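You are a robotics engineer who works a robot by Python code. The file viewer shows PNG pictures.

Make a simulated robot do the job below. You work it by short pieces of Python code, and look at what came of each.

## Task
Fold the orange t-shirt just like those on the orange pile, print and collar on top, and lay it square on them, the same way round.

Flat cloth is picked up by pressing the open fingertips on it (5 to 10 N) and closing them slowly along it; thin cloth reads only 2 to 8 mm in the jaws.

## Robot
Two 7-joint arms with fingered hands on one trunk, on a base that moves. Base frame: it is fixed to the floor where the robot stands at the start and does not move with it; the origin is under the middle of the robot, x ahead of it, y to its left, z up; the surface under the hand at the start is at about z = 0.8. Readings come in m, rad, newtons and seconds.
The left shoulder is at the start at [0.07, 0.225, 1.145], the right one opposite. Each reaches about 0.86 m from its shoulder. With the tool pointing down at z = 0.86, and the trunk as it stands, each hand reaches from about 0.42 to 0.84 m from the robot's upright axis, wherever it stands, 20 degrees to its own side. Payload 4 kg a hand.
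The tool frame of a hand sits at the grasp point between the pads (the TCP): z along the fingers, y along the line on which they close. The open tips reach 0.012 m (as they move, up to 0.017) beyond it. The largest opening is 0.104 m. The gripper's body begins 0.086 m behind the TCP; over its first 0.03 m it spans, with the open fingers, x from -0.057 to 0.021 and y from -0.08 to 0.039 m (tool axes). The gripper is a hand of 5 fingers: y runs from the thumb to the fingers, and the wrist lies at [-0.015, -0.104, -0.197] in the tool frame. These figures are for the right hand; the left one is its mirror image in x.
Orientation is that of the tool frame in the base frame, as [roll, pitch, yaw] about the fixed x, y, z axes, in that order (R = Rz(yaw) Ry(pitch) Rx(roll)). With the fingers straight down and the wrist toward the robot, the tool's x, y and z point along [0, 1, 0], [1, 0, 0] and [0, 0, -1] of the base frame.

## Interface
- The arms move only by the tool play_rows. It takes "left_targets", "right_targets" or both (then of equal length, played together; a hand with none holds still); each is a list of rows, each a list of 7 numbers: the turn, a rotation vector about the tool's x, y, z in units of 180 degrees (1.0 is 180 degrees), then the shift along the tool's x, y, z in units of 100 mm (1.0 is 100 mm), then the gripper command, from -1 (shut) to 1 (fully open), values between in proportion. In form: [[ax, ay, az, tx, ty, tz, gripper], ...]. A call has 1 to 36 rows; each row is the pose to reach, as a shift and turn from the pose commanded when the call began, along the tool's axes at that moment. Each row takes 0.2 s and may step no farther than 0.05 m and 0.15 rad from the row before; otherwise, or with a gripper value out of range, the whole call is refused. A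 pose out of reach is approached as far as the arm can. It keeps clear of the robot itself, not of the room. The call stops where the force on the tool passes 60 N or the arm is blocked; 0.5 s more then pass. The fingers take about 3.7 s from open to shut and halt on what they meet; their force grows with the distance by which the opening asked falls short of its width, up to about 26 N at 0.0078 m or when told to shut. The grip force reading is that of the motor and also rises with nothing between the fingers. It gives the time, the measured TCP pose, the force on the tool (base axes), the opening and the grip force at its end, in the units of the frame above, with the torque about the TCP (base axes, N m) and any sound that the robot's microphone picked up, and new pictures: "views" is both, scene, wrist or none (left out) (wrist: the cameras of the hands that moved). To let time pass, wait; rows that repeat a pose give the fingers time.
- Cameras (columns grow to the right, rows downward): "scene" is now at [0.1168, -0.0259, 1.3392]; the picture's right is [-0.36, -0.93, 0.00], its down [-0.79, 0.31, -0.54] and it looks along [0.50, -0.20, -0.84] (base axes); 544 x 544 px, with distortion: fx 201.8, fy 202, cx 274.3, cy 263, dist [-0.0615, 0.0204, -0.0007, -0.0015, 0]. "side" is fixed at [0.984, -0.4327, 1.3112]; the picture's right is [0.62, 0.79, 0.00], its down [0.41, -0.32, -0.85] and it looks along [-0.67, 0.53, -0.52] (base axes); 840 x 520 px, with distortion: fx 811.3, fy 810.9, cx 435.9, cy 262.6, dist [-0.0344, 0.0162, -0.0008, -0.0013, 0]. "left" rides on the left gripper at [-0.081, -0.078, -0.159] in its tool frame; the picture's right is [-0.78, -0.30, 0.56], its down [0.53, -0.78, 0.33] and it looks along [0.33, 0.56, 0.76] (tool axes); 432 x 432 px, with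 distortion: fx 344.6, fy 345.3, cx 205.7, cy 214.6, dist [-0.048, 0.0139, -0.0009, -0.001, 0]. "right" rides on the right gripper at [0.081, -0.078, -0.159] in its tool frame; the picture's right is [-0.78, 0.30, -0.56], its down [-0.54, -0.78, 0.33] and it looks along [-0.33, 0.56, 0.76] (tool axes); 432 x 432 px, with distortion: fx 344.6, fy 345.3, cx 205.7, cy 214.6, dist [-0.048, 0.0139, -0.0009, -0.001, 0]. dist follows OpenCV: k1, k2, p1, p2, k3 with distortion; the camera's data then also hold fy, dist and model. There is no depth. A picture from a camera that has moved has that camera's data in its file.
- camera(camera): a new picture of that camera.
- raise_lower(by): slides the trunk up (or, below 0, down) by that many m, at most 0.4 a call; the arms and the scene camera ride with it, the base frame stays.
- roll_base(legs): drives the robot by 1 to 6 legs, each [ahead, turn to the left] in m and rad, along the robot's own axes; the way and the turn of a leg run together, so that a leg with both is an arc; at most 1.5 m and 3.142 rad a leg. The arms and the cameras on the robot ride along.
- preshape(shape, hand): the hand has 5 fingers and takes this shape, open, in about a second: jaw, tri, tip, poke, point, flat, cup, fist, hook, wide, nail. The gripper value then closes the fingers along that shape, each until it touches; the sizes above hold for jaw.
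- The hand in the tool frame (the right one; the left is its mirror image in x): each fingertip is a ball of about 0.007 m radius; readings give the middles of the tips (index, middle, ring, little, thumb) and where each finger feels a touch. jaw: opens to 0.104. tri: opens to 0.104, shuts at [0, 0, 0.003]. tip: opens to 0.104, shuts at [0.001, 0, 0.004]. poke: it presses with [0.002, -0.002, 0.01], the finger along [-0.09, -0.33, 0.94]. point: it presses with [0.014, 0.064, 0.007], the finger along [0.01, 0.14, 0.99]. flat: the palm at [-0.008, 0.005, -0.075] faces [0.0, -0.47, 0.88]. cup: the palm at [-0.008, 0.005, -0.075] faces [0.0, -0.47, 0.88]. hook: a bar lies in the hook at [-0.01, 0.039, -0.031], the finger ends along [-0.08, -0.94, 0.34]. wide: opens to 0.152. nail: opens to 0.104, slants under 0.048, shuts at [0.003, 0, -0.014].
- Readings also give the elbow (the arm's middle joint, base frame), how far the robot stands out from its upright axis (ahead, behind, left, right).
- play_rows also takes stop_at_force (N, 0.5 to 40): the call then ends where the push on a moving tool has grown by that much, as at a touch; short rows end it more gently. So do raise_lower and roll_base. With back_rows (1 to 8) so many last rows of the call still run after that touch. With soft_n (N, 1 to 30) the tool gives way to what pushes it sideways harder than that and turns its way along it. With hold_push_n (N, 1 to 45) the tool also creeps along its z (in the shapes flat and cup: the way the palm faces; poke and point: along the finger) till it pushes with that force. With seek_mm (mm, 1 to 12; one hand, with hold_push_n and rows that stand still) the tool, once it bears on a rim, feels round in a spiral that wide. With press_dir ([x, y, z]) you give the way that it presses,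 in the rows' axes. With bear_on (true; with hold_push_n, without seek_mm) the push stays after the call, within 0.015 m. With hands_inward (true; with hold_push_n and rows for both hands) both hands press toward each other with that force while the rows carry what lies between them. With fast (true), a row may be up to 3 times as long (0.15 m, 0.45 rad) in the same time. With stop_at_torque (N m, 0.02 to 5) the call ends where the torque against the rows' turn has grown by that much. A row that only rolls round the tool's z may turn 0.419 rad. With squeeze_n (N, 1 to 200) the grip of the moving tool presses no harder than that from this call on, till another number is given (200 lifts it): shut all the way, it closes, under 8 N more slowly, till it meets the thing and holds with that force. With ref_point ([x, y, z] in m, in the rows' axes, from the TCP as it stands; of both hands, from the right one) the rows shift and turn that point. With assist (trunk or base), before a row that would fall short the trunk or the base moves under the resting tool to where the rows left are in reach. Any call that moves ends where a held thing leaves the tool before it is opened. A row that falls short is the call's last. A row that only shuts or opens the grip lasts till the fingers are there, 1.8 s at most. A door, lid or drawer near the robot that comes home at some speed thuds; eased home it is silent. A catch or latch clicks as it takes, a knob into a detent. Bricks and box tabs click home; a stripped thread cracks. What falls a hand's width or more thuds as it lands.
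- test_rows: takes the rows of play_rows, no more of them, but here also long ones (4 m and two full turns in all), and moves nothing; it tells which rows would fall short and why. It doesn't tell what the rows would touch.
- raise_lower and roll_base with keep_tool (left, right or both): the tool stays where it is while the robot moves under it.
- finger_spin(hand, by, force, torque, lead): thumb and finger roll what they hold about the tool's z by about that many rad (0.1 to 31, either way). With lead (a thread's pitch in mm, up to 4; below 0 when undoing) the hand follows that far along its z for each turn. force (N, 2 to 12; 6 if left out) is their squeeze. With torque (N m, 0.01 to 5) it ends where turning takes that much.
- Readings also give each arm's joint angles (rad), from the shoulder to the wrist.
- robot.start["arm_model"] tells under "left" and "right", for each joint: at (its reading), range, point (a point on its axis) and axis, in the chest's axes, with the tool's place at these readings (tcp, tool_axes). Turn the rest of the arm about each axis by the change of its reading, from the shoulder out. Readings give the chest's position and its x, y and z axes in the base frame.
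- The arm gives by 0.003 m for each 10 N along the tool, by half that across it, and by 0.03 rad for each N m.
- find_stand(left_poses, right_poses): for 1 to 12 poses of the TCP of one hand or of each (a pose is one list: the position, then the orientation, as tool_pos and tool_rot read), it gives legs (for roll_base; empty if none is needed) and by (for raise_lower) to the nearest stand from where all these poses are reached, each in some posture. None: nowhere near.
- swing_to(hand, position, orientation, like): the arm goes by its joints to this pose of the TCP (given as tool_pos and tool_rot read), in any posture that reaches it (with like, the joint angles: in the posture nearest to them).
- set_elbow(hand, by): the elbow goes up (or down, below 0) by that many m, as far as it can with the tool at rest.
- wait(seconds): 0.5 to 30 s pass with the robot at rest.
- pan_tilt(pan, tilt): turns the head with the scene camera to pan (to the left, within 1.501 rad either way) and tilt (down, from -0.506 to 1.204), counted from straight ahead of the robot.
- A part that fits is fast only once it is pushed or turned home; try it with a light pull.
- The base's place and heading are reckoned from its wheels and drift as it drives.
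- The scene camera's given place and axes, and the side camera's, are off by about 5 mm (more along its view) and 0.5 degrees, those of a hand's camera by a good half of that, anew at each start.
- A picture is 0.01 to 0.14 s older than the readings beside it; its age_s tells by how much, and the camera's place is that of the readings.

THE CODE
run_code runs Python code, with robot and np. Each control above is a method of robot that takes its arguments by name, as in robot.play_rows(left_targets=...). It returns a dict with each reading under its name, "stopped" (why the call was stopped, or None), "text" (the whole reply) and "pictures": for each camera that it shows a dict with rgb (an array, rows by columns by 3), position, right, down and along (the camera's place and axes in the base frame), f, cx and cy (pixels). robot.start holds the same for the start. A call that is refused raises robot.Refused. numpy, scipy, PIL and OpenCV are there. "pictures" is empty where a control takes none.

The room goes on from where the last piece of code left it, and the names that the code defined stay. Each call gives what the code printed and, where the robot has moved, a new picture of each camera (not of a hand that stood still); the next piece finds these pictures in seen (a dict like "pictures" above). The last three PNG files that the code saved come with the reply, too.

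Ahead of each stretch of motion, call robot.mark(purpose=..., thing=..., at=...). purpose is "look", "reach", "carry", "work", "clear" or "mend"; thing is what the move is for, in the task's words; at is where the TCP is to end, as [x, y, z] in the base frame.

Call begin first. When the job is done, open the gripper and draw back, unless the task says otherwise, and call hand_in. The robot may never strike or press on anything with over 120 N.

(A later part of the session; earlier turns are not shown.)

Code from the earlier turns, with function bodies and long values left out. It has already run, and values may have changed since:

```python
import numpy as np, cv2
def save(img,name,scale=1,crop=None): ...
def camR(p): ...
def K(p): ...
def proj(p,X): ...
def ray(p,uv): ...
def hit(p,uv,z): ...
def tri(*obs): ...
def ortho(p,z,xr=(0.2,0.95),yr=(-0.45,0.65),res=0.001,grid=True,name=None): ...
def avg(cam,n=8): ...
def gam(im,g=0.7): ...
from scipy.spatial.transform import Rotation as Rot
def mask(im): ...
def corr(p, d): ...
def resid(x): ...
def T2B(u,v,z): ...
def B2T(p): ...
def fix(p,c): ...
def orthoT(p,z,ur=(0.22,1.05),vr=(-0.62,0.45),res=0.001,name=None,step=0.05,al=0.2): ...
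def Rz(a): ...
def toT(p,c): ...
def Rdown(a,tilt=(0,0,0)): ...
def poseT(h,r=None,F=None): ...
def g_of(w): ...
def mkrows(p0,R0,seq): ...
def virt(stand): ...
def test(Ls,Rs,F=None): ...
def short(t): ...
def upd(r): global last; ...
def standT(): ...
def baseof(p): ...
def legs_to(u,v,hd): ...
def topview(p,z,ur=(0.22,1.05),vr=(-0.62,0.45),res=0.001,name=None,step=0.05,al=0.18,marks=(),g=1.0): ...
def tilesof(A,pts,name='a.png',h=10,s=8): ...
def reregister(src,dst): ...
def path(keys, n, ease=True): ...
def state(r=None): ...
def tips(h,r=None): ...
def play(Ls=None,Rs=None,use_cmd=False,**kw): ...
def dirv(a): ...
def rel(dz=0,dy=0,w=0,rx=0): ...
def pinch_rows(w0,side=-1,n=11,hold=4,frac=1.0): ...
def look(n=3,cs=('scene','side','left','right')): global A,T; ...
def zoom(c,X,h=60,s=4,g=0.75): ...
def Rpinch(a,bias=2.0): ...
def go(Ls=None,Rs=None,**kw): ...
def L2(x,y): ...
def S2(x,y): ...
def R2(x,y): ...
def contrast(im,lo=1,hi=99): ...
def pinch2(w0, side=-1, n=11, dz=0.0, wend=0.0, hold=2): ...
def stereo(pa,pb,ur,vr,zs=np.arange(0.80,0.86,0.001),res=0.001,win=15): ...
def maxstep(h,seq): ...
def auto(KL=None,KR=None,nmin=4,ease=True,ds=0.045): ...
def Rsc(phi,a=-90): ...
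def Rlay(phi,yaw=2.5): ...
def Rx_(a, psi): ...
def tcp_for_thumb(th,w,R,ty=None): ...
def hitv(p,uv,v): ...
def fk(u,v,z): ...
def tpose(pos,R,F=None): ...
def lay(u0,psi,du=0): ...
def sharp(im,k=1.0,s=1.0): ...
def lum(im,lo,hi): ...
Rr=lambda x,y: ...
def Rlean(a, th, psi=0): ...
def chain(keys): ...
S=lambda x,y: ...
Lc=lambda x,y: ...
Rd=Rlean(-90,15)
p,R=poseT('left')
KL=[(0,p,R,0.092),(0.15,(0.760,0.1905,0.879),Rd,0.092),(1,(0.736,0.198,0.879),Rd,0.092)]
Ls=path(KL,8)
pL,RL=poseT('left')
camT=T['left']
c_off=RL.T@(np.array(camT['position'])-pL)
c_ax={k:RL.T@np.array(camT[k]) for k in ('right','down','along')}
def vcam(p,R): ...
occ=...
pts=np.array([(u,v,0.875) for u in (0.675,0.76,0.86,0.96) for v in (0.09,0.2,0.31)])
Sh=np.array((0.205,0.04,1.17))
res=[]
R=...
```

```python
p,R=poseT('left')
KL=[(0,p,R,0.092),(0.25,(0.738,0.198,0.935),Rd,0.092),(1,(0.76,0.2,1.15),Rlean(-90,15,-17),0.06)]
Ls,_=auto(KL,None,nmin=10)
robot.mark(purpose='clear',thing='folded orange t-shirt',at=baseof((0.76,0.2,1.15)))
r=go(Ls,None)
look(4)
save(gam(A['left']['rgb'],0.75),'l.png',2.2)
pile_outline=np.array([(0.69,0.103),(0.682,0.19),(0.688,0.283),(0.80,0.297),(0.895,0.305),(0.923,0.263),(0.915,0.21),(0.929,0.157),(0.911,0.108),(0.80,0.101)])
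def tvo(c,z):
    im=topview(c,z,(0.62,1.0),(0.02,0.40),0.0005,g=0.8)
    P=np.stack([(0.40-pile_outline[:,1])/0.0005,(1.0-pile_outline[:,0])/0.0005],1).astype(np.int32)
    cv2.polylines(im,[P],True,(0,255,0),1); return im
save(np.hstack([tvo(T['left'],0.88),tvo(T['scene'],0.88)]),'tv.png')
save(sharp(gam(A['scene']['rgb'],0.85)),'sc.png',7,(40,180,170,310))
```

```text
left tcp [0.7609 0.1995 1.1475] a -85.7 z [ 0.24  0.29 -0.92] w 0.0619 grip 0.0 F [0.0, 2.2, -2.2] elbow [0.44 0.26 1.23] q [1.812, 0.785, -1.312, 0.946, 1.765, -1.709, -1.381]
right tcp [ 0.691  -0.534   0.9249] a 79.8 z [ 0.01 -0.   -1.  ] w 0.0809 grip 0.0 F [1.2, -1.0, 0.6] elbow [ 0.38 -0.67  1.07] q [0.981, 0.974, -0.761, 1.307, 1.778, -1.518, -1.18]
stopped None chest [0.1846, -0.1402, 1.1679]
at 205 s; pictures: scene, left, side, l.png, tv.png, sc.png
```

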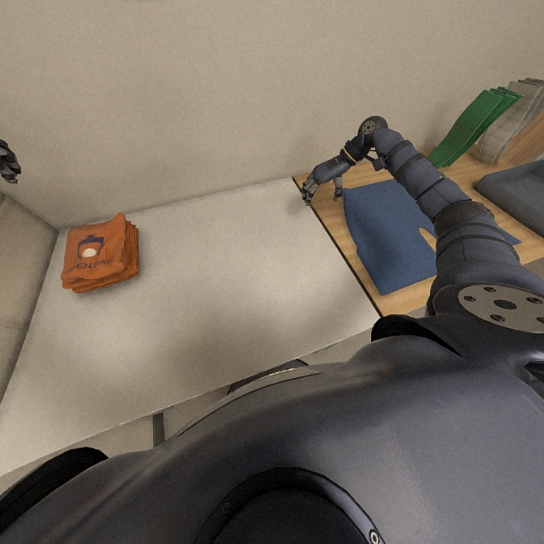

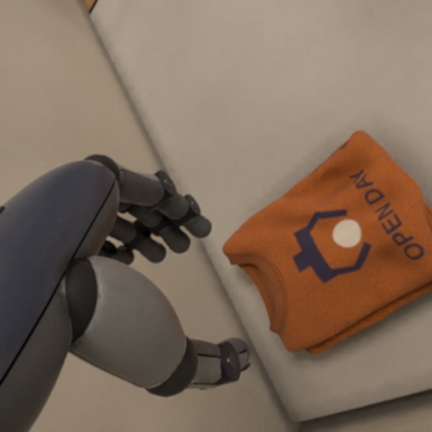

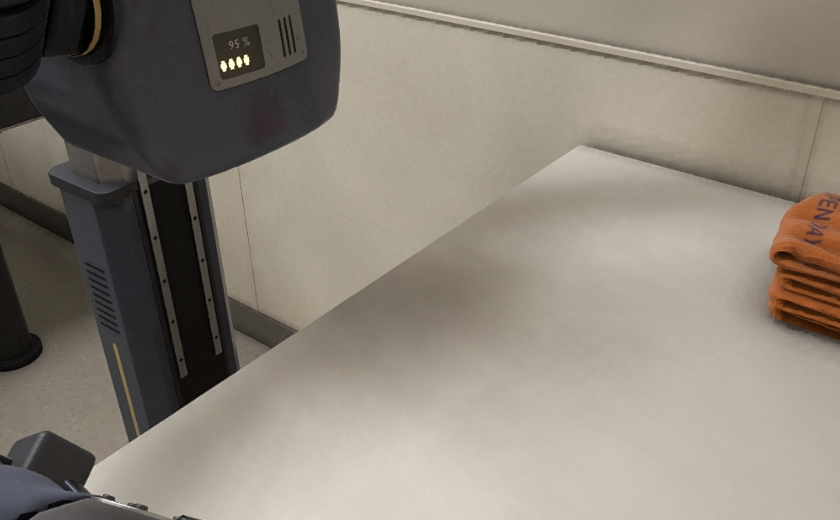

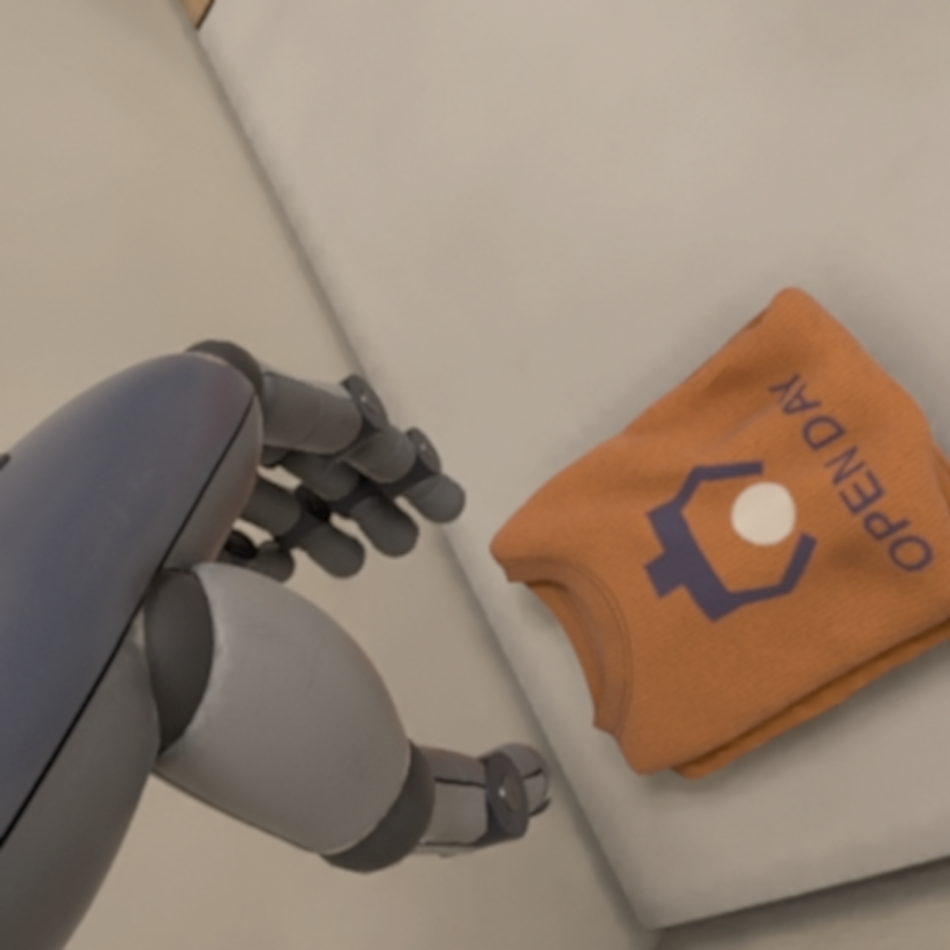

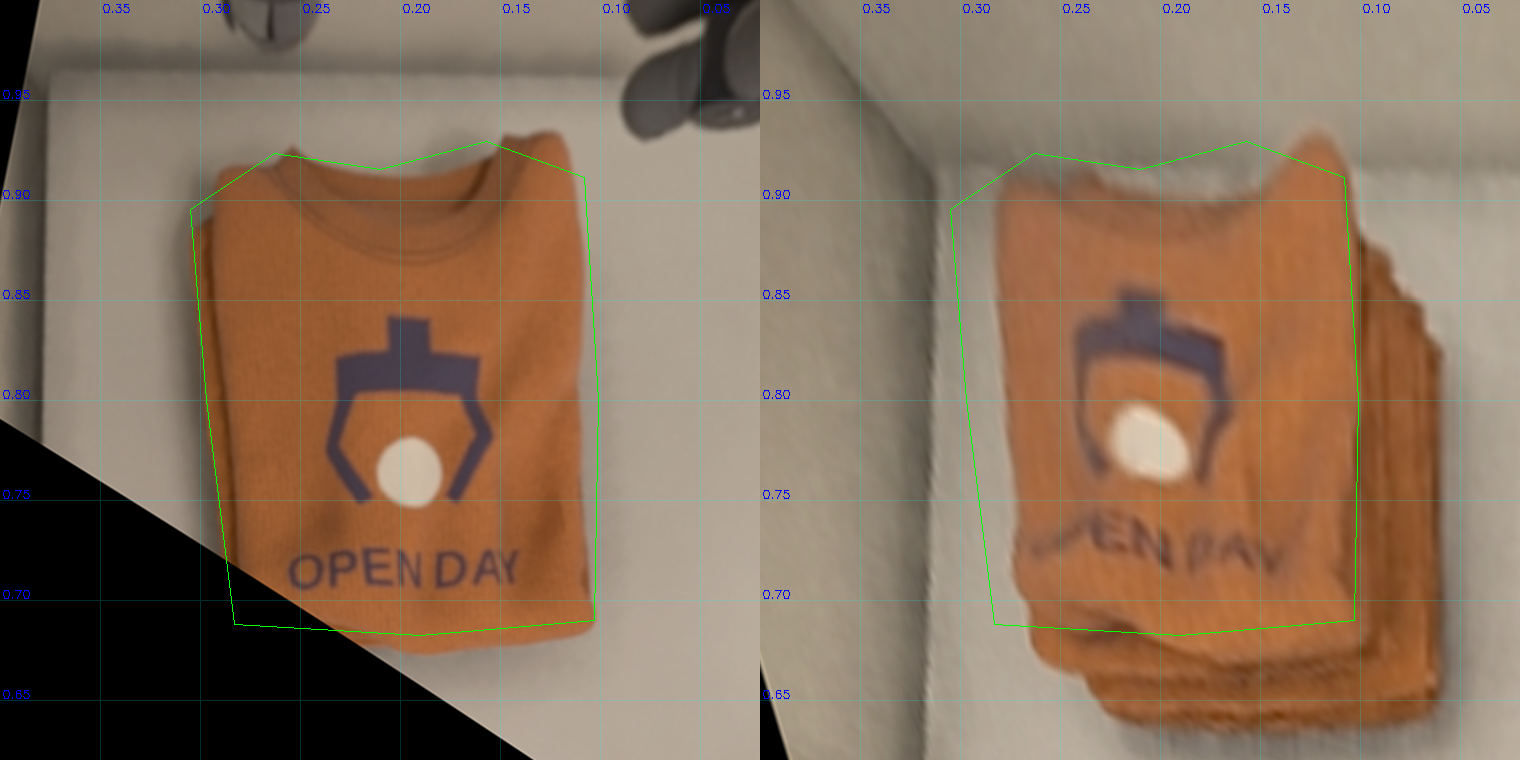

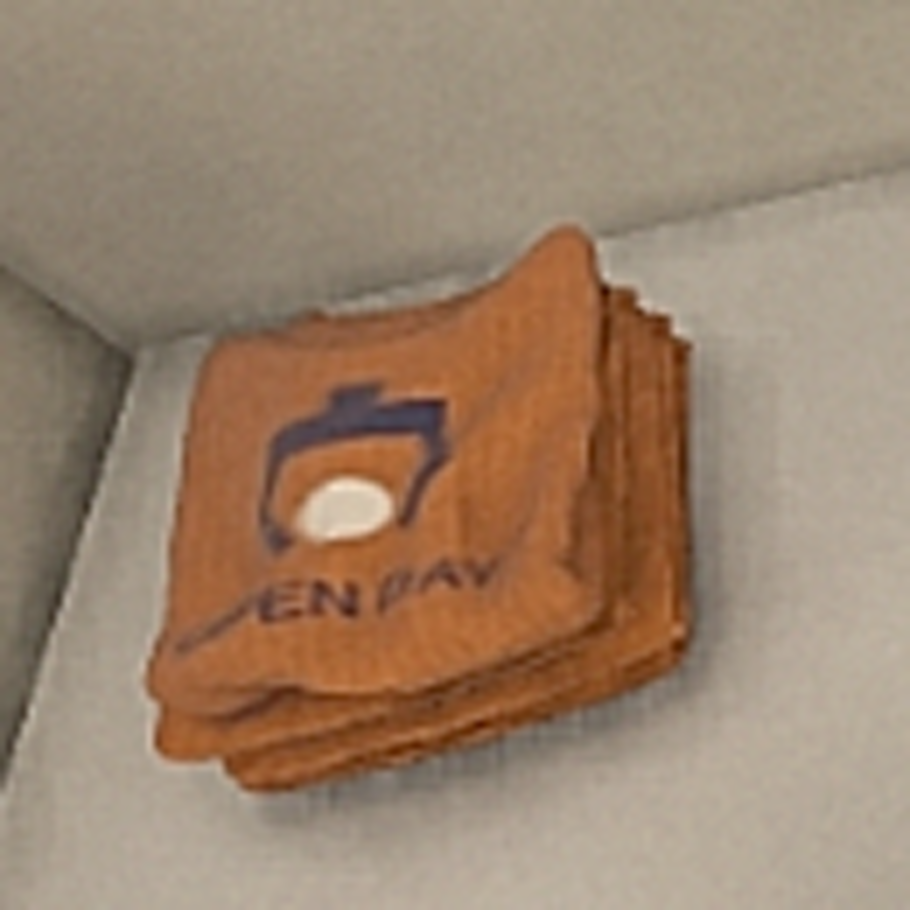

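```python
look(8,('scene','left','side'))
S=lambda x,y:(T['scene'],(40+(x+.5)/7-.5,180+(y+.5)/7-.5))
Lc=lambda x,y:(T['left'],((x+.5)/2.2-.5,(y+.5)/2.2-.5))
for n,s,l in [('stemR',(383,383),(645,567)),('stemL',(333,388),(660,597)),('barR',(445,400),(646,513)),('barL',(275,432),(718,620)),('dot',(345,510),(763,513)),('elbR',(447,460),(695,467)),('tipR',(405,522),(761,470)),('tipL',(282,548),(807,538)),('E',(282,603),(860,490)),('N',(338,600),(843,463)),('Y',(485,570),(787,383)),('O',(195,640),(912,553)),('shoulderR',(572,226),(492,547)),('neckL',(318,315),(596,724)),('shoulderL',(215,342),(638,770)),('foldR',(605,600),(790,289))]:
    X,e=tri(S(*s),Lc(*l)); print(n,X,e[0])
# plane sweep for a height map
zs=np.arange(0.86,0.925,0.002); sc=[]
def nrm(im):
    f=im.astype(np.float32); g=f[...,0]-f[...,2]; g=cv2.GaussianBlur(g,(0,0),2.5); return g-cv2.GaussianBlur(g,(0,0),10)
for z in zs:
    a=nrm(topview(T['left'],z,(0.66,0.95),(0.08,0.32),0.001,step=0)); b=nrm(topview(T['scene'],z,(0.66,0.95),(0.08,0.32),0.001,step=0))
    G=lambda x:cv2.GaussianBlur(x,(0,0),9)
    sc.append(G(a*b)/np.sqrt(G(a*a)*G(b*b)+1e-3))
sc=np.array(sc); H=zs[sc.argmax(0)]; C=sc.max(0)
for u in np.arange(0.86,0.70,-0.02):
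    print('%.2f'%u,' '.join(('%.3f'%H[int((0.95-u)*1000),int((0.32-v)*1000)] if C[int((0.95-u)*1000),int((0.32-v)*1000)]>0.75 else '  -  ') for v in np.arange(0.26,0.12,-0.02)))
save(gam(A['side']['rgb'],0.8)[160:360,720:840],'s.png',4)
save(sharp(gam(A['left']['rgb'],0.75))[110:380,200:432],'l.png',4)
```

```text
stemR [0.8347 0.1873 0.8928] 0.0011
stemL [0.8347 0.2059 0.8965] 0.0015
barR [0.8179 0.1615 0.8895] 0.0007
barL [0.8149 0.2298 0.895 ] 0.0043
dot [0.761  0.195  0.8936] 0.0018
elbR [0.7779 0.1558 0.8918] 0.0005
tipR [0.7516 0.1748 0.8869] 0.002
tipL [0.7485 0.2171 0.8946] 0.0012
E [0.7142 0.2098 0.8987] 0.0014
N [0.7149 0.1943 0.8911] 0.0015
Y [0.717  0.1435 0.882 ] 0.0024
O [0.7124 0.246  0.8931] 0.0016
shoulderR [0.9358 0.12   0.8751] 0.0013
neckL [0.9421 0.2549 0.8554] 0.0011
shoulderL [0.9216 0.2891 0.869 ] 0.0017
foldR [0.6908 0.1005 0.8718] 0.0034
0.86   -     -     -   0.896 0.874 0.886   -   0.876
0.84   -     -   0.900 0.898 0.896 0.896   -   0.876
0.82   -     -   0.900 0.898 0.896 0.924 0.886 0.876
0.80   -   0.894 0.896 0.902 0.900 0.888 0.886   -  
0.78   -     -     -   0.898 0.892 0.892 0.890 0.874
0.76 0.876 0.886   -   0.894 0.890 0.892 0.892   -  
0.74   -     -     -     -     -   0.888   -   0.882
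0.72   -     -     -   0.898   -   0.890   -   0.884
0.70   -     -   0.898 0.900   -   0.890 0.876 0.884
at 205 s; pictures: s.png, l.png
```

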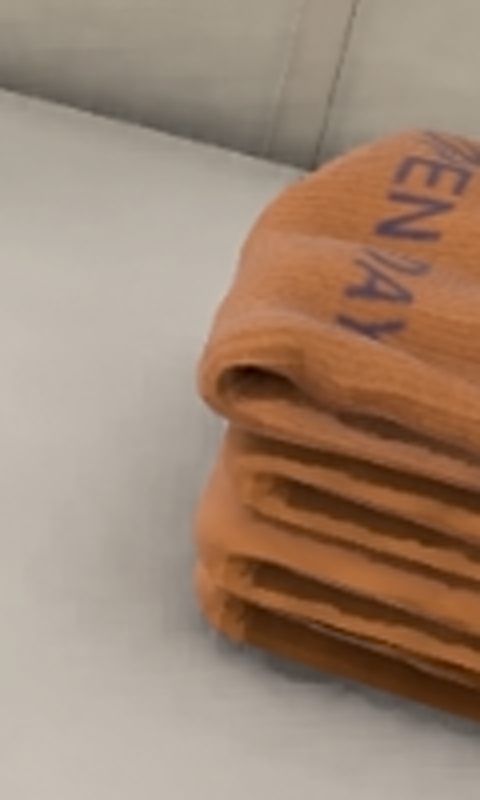

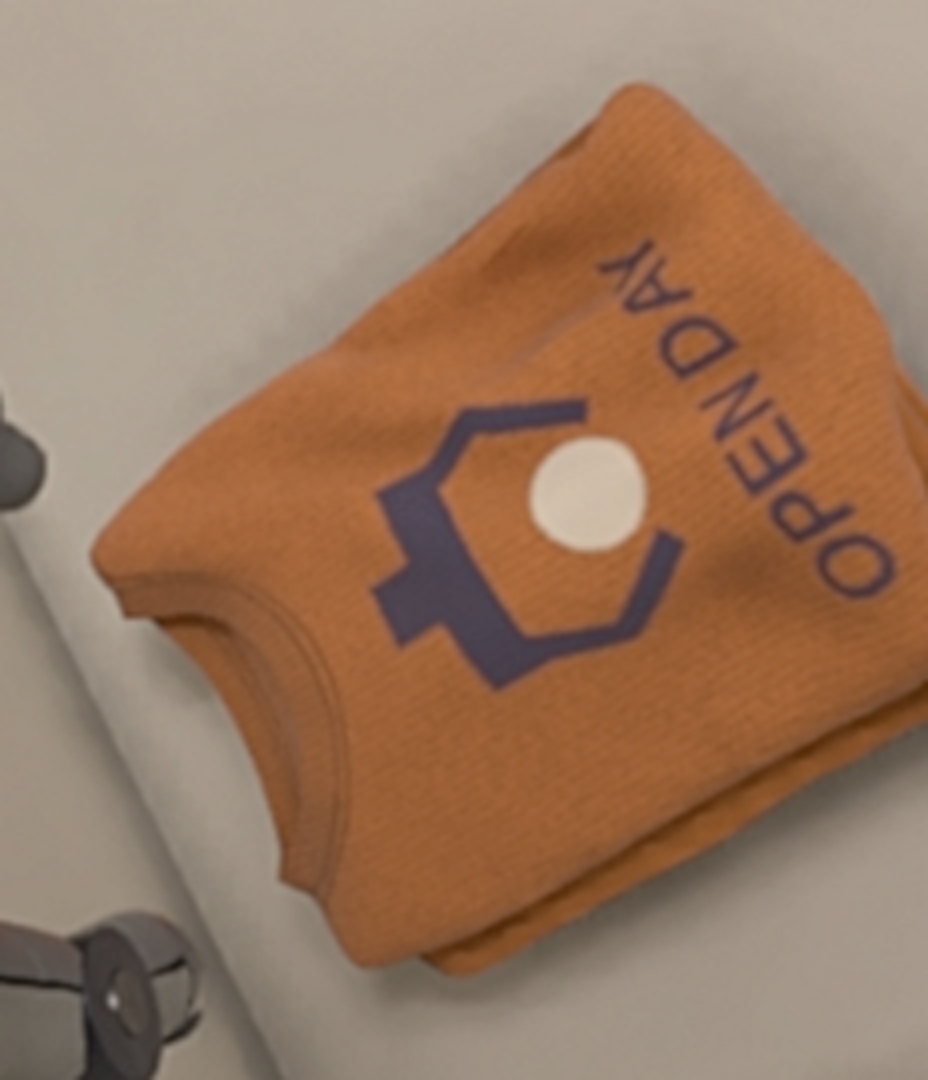

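```python
p,R=poseT('left')
palm=np.array((0.008,0.005,-0.075))
def flatpose(P,a,psi=28): 
    R=Rx_(a,psi); return np.array(P)-R@palm,R
for a,psi in ((10,28),(0,28),(-10,28),(-20,28),(-30,28),(0,22),(-15,22)):
    q1,R1=flatpose((0.755,0.205,0.95),a,psi); q2,_=flatpose((0.755,0.205,0.868),a,psi)
    KL=[(0,p,R,0.06),(0.8,q1,R1,0.104),(1,q2,R1,0.104)]
    try:
        Ls,_=auto(KL,None,nmin=14)
        print(a,psi,q2.round(3),len(Ls),short(test(Ls,None))[:220])
    except Exception as e: print(a,e)
print([ (j['range']) for j in robot.start['arm_model']['left']['joints']] if 'joints' in robot.start['arm_model']['left'] else robot.start['arm_model']['left'])
```

```text
10 28 [0.787 0.202 0.799] 22 every row is in reach
0 28 [0.786 0.197 0.799] 20 every row is in reach
-10 28 [0.784 0.192 0.799] 18 every row is in reach
-20 28 [0.781 0.187 0.799] 16 every row is in reach
-30 28 [0.778 0.183 0.799] 15 every row is in reach
0 22 [0.778 0.197 0.797] 20 every row is in reach
-15 22 [0.776 0.191 0.797] 17 every row is in reach
{'at': [1.31615, 0.77528, -0.9231, 1.9045, 0.98541, -1.69716, 0.88593], 'range': [[-1.15192, 2.96706], [-0.40143, 2.56563], [-2.56563, 2.56563], [0.03491, 2.51327], [-2.86234, 2.86234], [-2.00713, 2.00713], [-3.00197, 3.00197]], 'point': [[0.0698, 0.155, 0.0001], [0.0698, 0.225, 0.0001], [0.1382, 0.2943, -0.0177], [0.3118, 0.4446, -0.0504], [0.3718, 0.378, -0.0035], [0.4619, 0.2162, 0.0972], [0.4949, 0.2163, 0.0532]], 'axis': [[0.0, -1.0, 0.0], [0.2517, 0.0, 0.9678], [-0.6912, -0.6999, 0.1798], [0.2079, -0.4309, -0.8781], [-0.4275, 0.7674, -0.4778], [-0.6184, -0.6338, -0.4646], [-0.6002, -0.0006, 0.7998]], 'slides': [False, False, False, False, False, False, False], 'tcp': [0.566, 0.2013, -0.1002], 'tool_axes': [[-0.0016, 1.0, -0.0005], [1.0, 0.0016, -0.002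], [-0.002, -0.0005, -1.0]]}
at 205 s; pictures: scene, side
```

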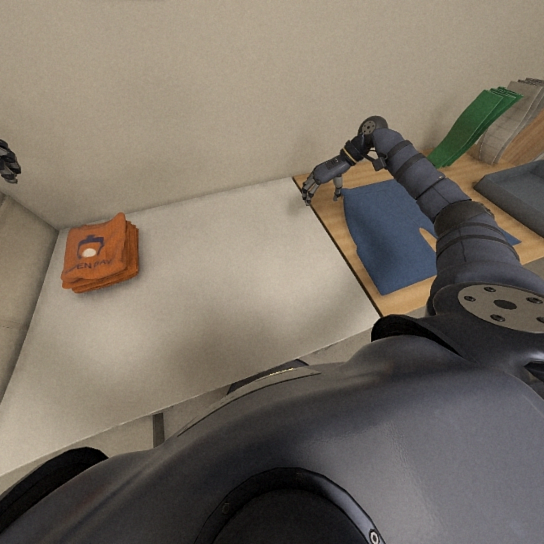

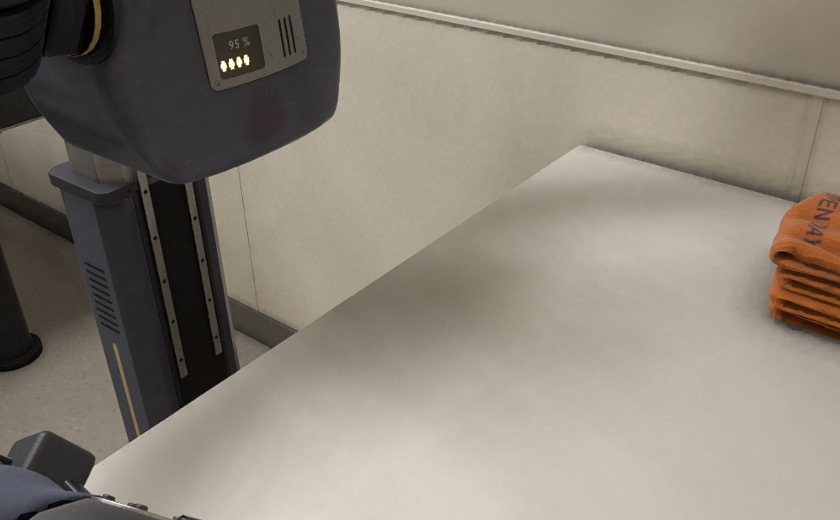

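```python
q1,R1=flatpose((0.75,0.205,0.96),0,28)
robot.mark(purpose='work',thing='orange t-shirt (pat it flat on the pile)',at=baseof(flatpose((0.75,0.205,0.872),0,28)[0]))
r=upd(robot.preshape(shape='flat',hand='left'))
print(np.round(r['left_fingertips'],3), r['left_width'] if 'left_width' in r else '')
p,R=poseT('left')
KL=[(0,p,R,0.104),(1,q1,R1,0.104)]
Ls,_=auto(KL,None,nmin=14)
print(mkrows(p,R,Ls)[-1])
r=go(Ls,None)
print(tips('left').round(3))
look(2)
save(gam(A['left']['rgb'],0.75),'l.png',2)
save(sharp(gam(A['scene']['rgb'],0.85)),'sc.png',5,(0,150,180,330))
```

```text
[[-0.011  0.092 -0.019]
 [ 0.01   0.1   -0.012]
 [ 0.031  0.091 -0.018]
 [ 0.054  0.072 -0.033]
 [-0.046  0.053 -0.045]] 
[np.float64(-0.1325615991054538), np.float64(-0.01677530586485924), np.float64(-0.5052093426071421), np.float64(-0.4577087481802879), np.float64(0.7701919380858788), np.float64(2.4048913769533153), 1.0]
left tcp [0.7801 0.1977 0.8914] a -0.2 z [ 0.47 -0.   -0.88] w 0.0 grip 0.1 F [-1.6, 1.5, 1.1] elbow [0.32 0.34 1.08] q [0.846, 1.161, -1.11, 1.691, 0.279, -0.522, 1.143]
right tcp [ 0.6909 -0.5337  0.925 ] a 79.8 z [ 0.01 -0.   -1.  ] w 0.0809 grip 0.1 F [0.6, -1.0, 0.4] elbow [ 0.38 -0.67  1.07] q [0.977, 0.974, -0.761, 1.306, 1.777, -1.515, -1.183]
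stopped None chest [0.1845, -0.1399, 1.1694]
[[0.854 0.187 0.958]
 [0.864 0.209 0.959]
 [0.855 0.231 0.959]
 [0.83  0.253 0.959]
 [0.807 0.157 0.959]]
at 209 s; pictures: scene, left, side, l.png, sc.png
```

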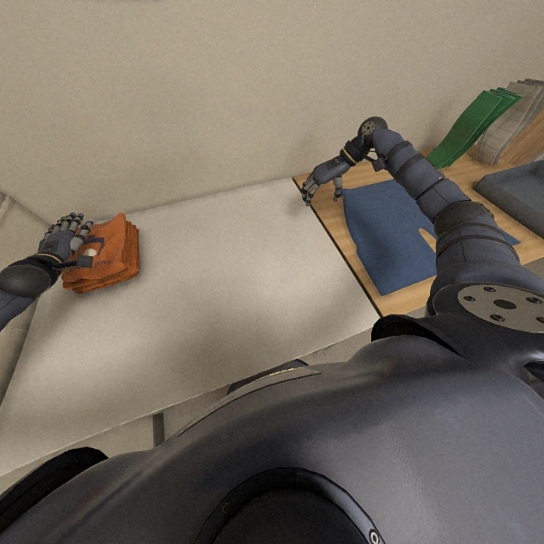

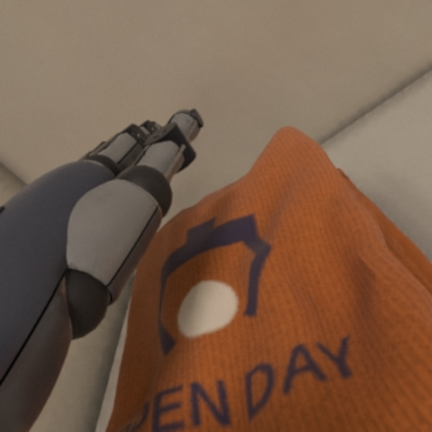

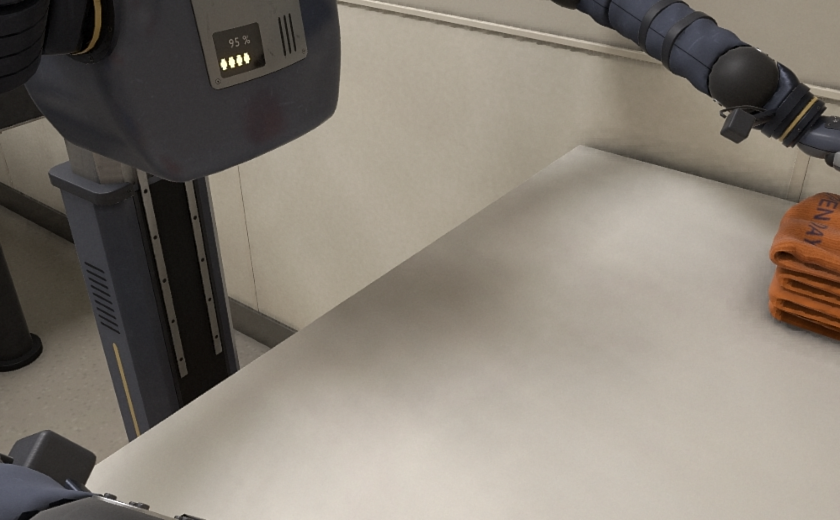

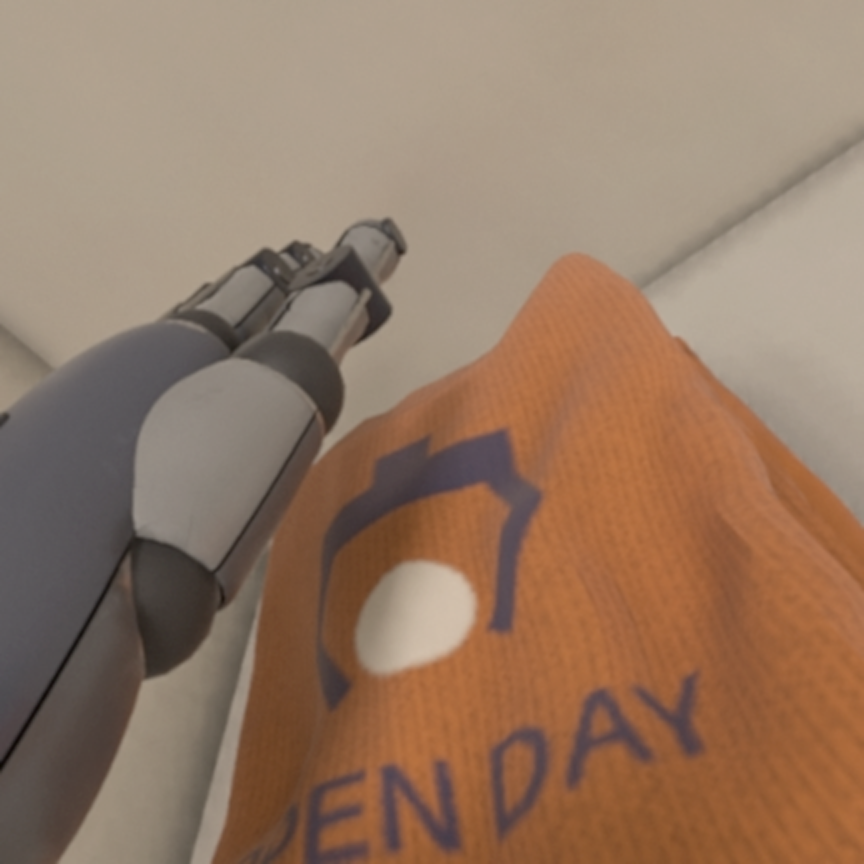

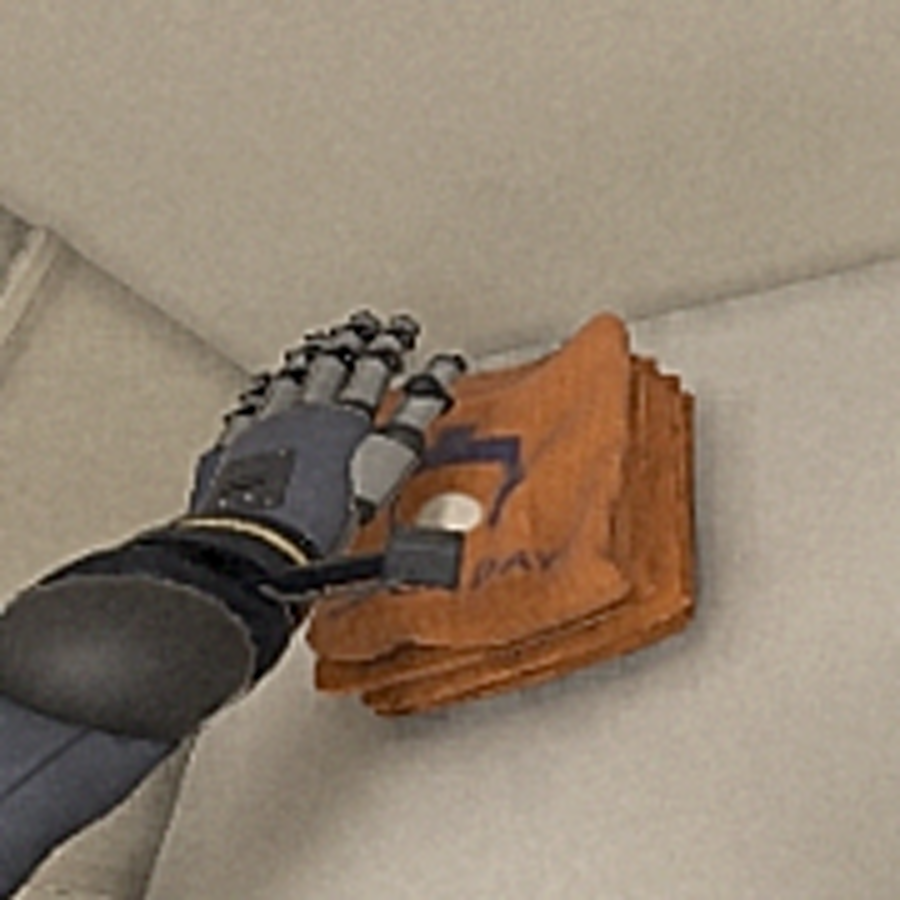

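```python
p,R=poseT('left')
Rf=Rx_(0,28)
zs_=[0.94,0.92,0.905,0.897,0.89,0.885,0.88,0.876,0.872,0.868]
Ls=[(flatpose((0.755,0.208,z),0,28)[0],Rf,0.104) for z in zs_]
r=go(Ls,None,stop_at_force=12)
print(tips('left').round(3))
look(2)
save(gam(A['left']['rgb'],0.75),'l.png',2)
save(sharp(gam(A['scene']['rgb'],0.85)),'sc.png',5,(0,150,180,330))
save(gam(A['side']['rgb'],0.8)[130:360,690:840],'s.png',4)
```

```text
left tcp [0.7862 0.1995 0.8153] a 0.0 z [ 0.48 -0.   -0.88] w 0.0961 grip 0.1 F [-1.4, 1.3, 5.3] elbow [0.32 0.32 1.03] q [0.649, 1.028, -0.997, 1.517, 0.033, -0.407, 1.255]
right tcp [ 0.6901 -0.5344  0.9251] a 79.8 z [ 0.01  0.   -1.  ] w 0.0809 grip 0.1 F [1.0, -1.0, 0.5] elbow [ 0.38 -0.67  1.07] q [0.977, 0.974, -0.761, 1.306, 1.777, -1.515, -1.183]
stopped stopped in row 10 (left hand): the force on the tool changed by as much as was asked; the commanded pose now lies on the row's line, as far along as the tool got chest [0.1836, -0.1409, 1.1693]
[[0.858 0.188 0.882]
 [0.87  0.211 0.883]
 [0.86  0.231 0.883]
 [0.835 0.254 0.878]
 [0.812 0.159 0.884]]
at 215 s; pictures: scene, left, side, l.png, sc.png, s.png
```

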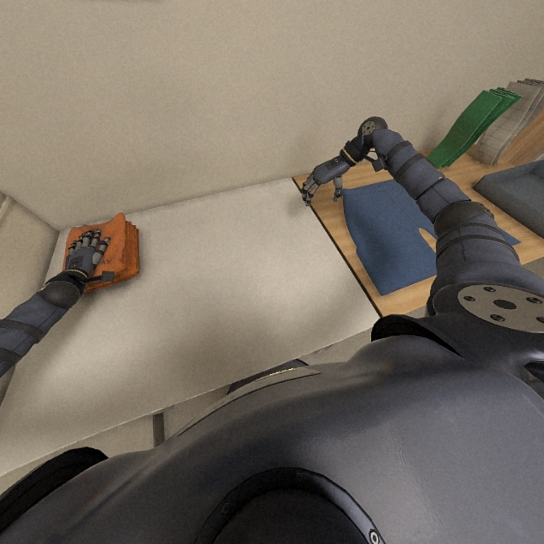

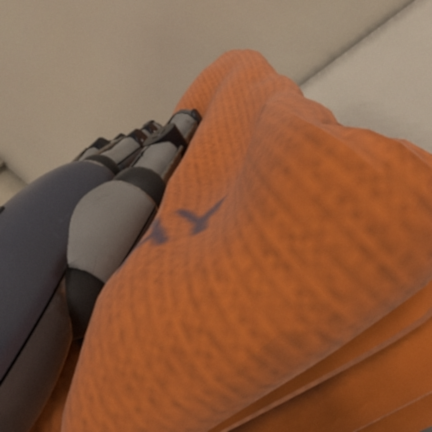

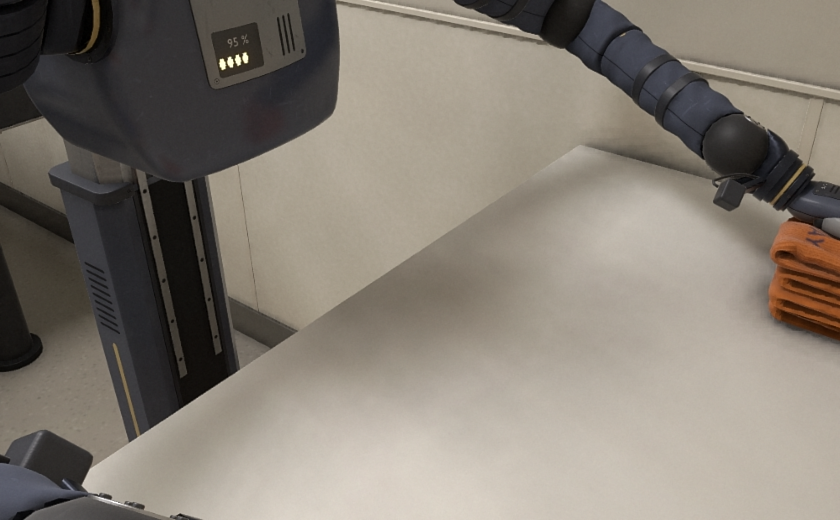

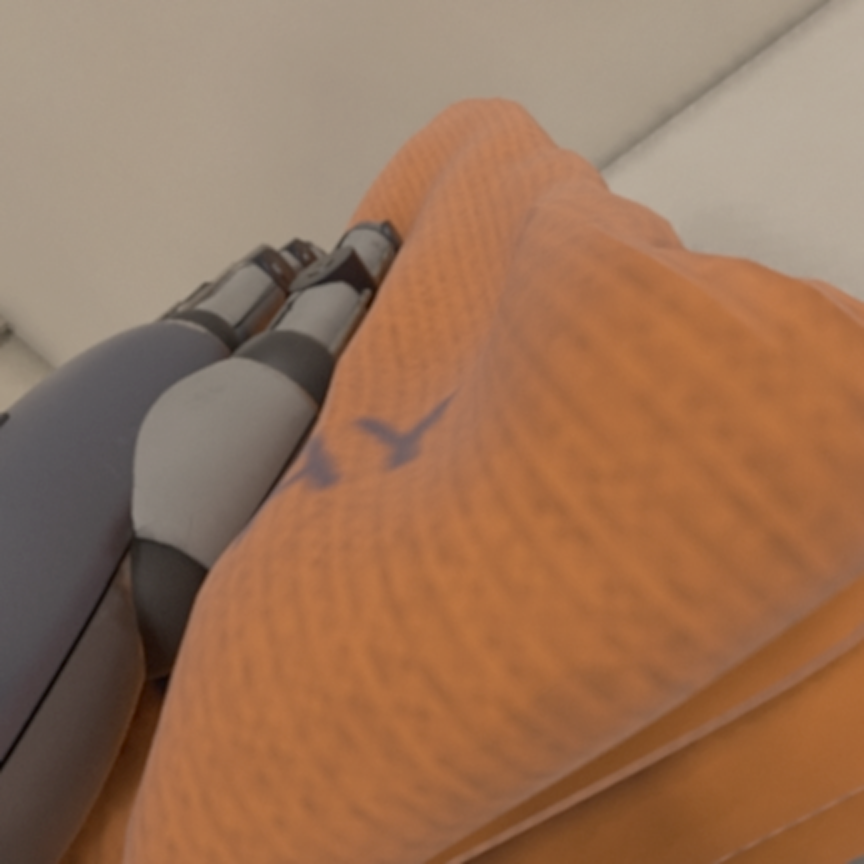

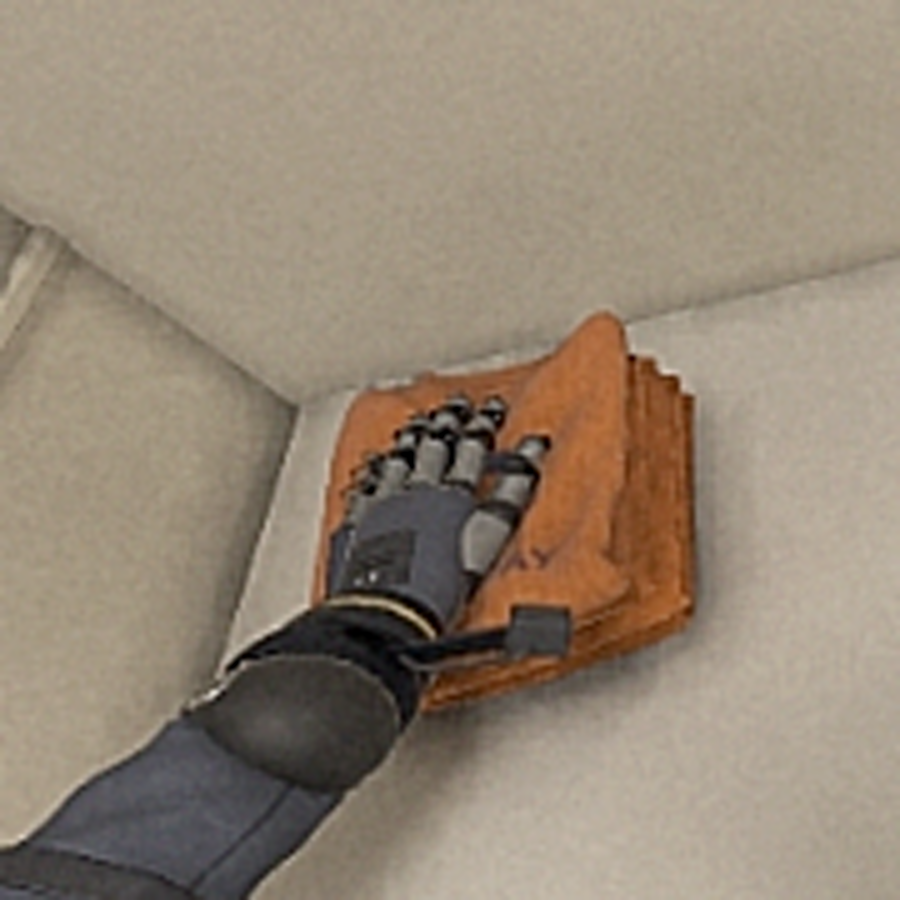

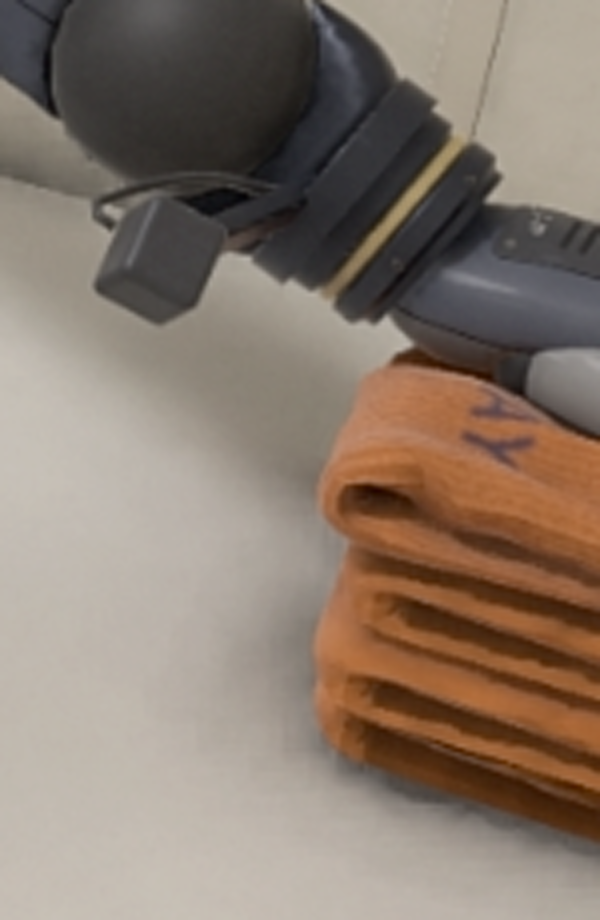

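```python
pL,RL=poseT('left')
occ=np.array([(-50,225),(85,150),(150,112),(208,103),(178,205),(112,312),(75,345),(25,440),(-50,440)],np.float32)
res=[]
for a in (0,-15,-30):
  for psi in (28,15,0,-15):
      R=Rx_(a,psi)
      ang=np.degrees(np.linalg.norm(Rot.from_matrix(RL.T@R).as_rotvec()))
      for u in (0.6,0.64,0.68,0.72):
        for v in (0.05,0.1,0.15,0.2):
          for z in (0.98,1.02,1.06,1.1):
            W=np.array((u,v,z))+R@np.array((0.015,-0.104,-0.197))
            dd_=np.linalg.norm(W-Sh)
            if dd_>0.6 or W[1]>0.3: continue
            # bound on the elbow's v
            n_=(W-Sh)/dd_; a_=(0.327**2-0.298**2+dd_**2)/(2*dd_); r_=np.sqrt(max(0.327**2-a_**2,0)); ev=Sh[1]+n_[1]*a_+r_*np.sqrt(1-n_[1]**2)
            if ev>0.345: continue
            c=vcam((u,v,z),R)
            d=pts-c['position']
            if (d@c['along']).min()<0.05: continue
            uv=proj(c,pts)
            okk=np.array([(3<x<429 and 3<y<429 and cv2.pointPolygonTest(occ,(float(x),float(y)),False)<0) for x,y in uv])
            dd=np.array((0.8,0.2,0.87))-c['position']; el=np.degrees(np.arcsin(-dd[2]/np.linalg.norm(dd)))
            res.append((round(okk.sum()*10+el*0.3-ang*0.3-50*(z-1.05)),int(okk.sum()),round(el),round(ang),a,psi,u,v,z,round(ev,3)))
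res.sort(reverse=True)
for x in res[:10]:
    print(x, short(test([(pL+[0,0,0.07],RL,0.104),(np.array(x[6:9]),Rx_(*x[4:6]),0.104)],None))[:90])
```

```text
(127, 12, 45, 14, 0, 15, 0.64, 0.05, 1.1, np.float64(0.327)) every row is in reach
(121, 11, 34, 1, 0, 28, 0.64, 0.05, 1.02, np.float64(0.338)) every row is in reach
(120, 11, 47, 14, 0, 15, 0.68, 0.1, 1.06, np.float64(0.339)) every row is in reach
(119, 11, 66, 29, 0, 0, 0.72, 0.2, 1.1, np.float64(0.328)) every row is in reach
(119, 11, 60, 29, 0, 0, 0.72, 0.15, 1.06, np.float64(0.321)) every row is in reach
(119, 11, 51, 14, 0, 15, 0.68, 0.1, 1.1, np.float64(0.337)) every row is in reach
(118, 11, 62, 29, 0, 0, 0.72, 0.15, 1.1, np.float64(0.317)) every row is in reach
(118, 11, 56, 29, 0, 0, 0.68, 0.15, 1.06, np.float64(0.337)) every row is in reach
(118, 11, 42, 14, 0, 15, 0.64, 0.05, 1.06, np.float64(0.33)) every row is in reach
(117, 11, 65, 32, -15, 0, 0.72, 0.2, 1.1, np.float64(0.329)) every row is in reach
at 215 s; pictures: scene, left, side
```

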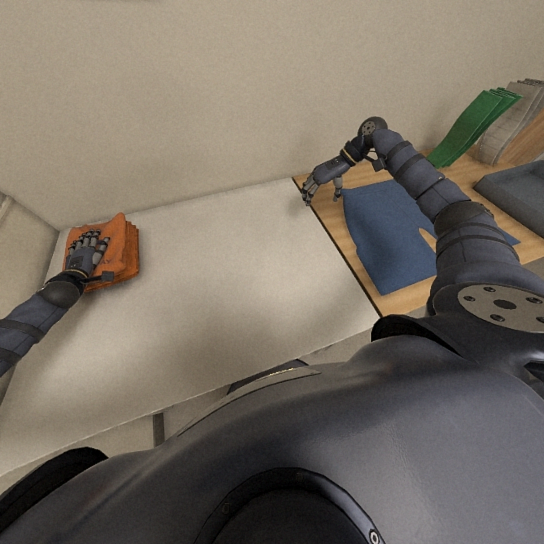

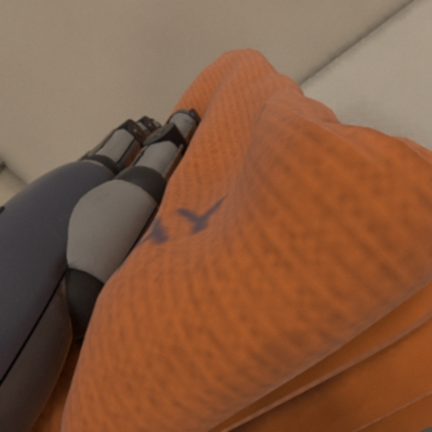

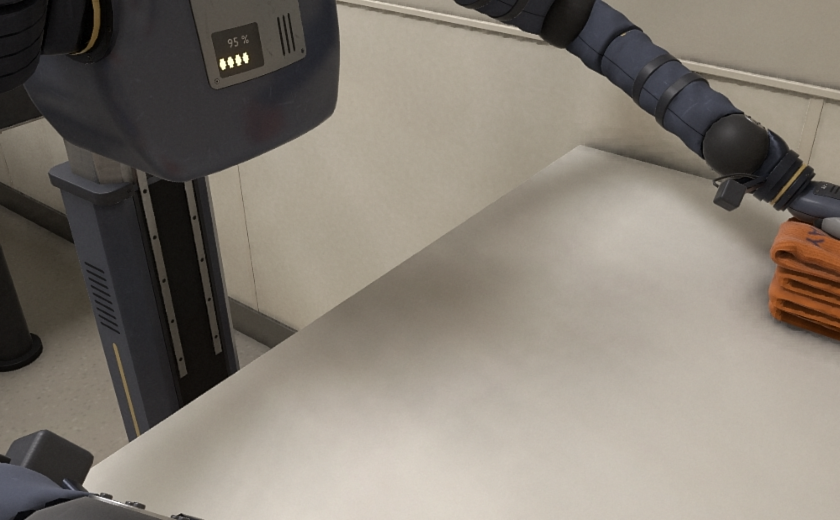

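```python
p,R=poseT('left')
KL=[(0,p,R,0.104),(0.3,p+[0,0,0.06],R,0.104),(0.6,(0.745,0.145,0.985),Rx_(0,20),0.104),(1,(0.65,0.06,1.10),Rx_(0,13),0.104)]
Ls,_=auto(KL,None,nmin=14)
robot.mark(purpose='clear',thing='folded orange t-shirt',at=baseof((0.65,0.06,1.10)))
r=go(Ls,None)
look(8,('scene','left','side'))
save(gam(A['left']['rgb'],0.75),'l.png',2.2)
save(np.hstack([tvo(T['left'],0.88),tvo(T['scene'],0.88)]),'tv.png')
save(np.hstack([cv2.resize(sharp(gam(A['scene']['rgb'],0.85))[180:310,40:170],None,fx=7,fy=7,interpolation=cv2.INTER_CUBIC),cv2.resize(gam(A['side']['rgb'],0.8)[170:352,720:840],None,fx=5,fy=5,interpolation=cv2.INTER_CUBIC)]),'sc.png')
```

```text
left tcp [0.6533 0.0591 1.0971] a 0.0 z [ 0.21  0.01 -0.98] w 0.0 grip 0.2 F [-0.5, 2.5, -1.1] elbow [0.37 0.32 1.15] q [1.384, 1.075, -0.991, 2.211, 0.991, -1.525, 1.0]
right tcp [ 0.6909 -0.5339  0.9248] a 79.8 z [ 0.01 -0.   -1.  ] w 0.0809 grip 0.0 F [0.9, -0.6, 0.8] elbow [ 0.38 -0.67  1.07] q [0.977, 0.974, -0.761, 1.306, 1.777, -1.515, -1.183]
stopped None chest [0.1846, -0.1402, 1.1695]
at 219 s; pictures: scene, left, side, l.png, tv.png, sc.png
```

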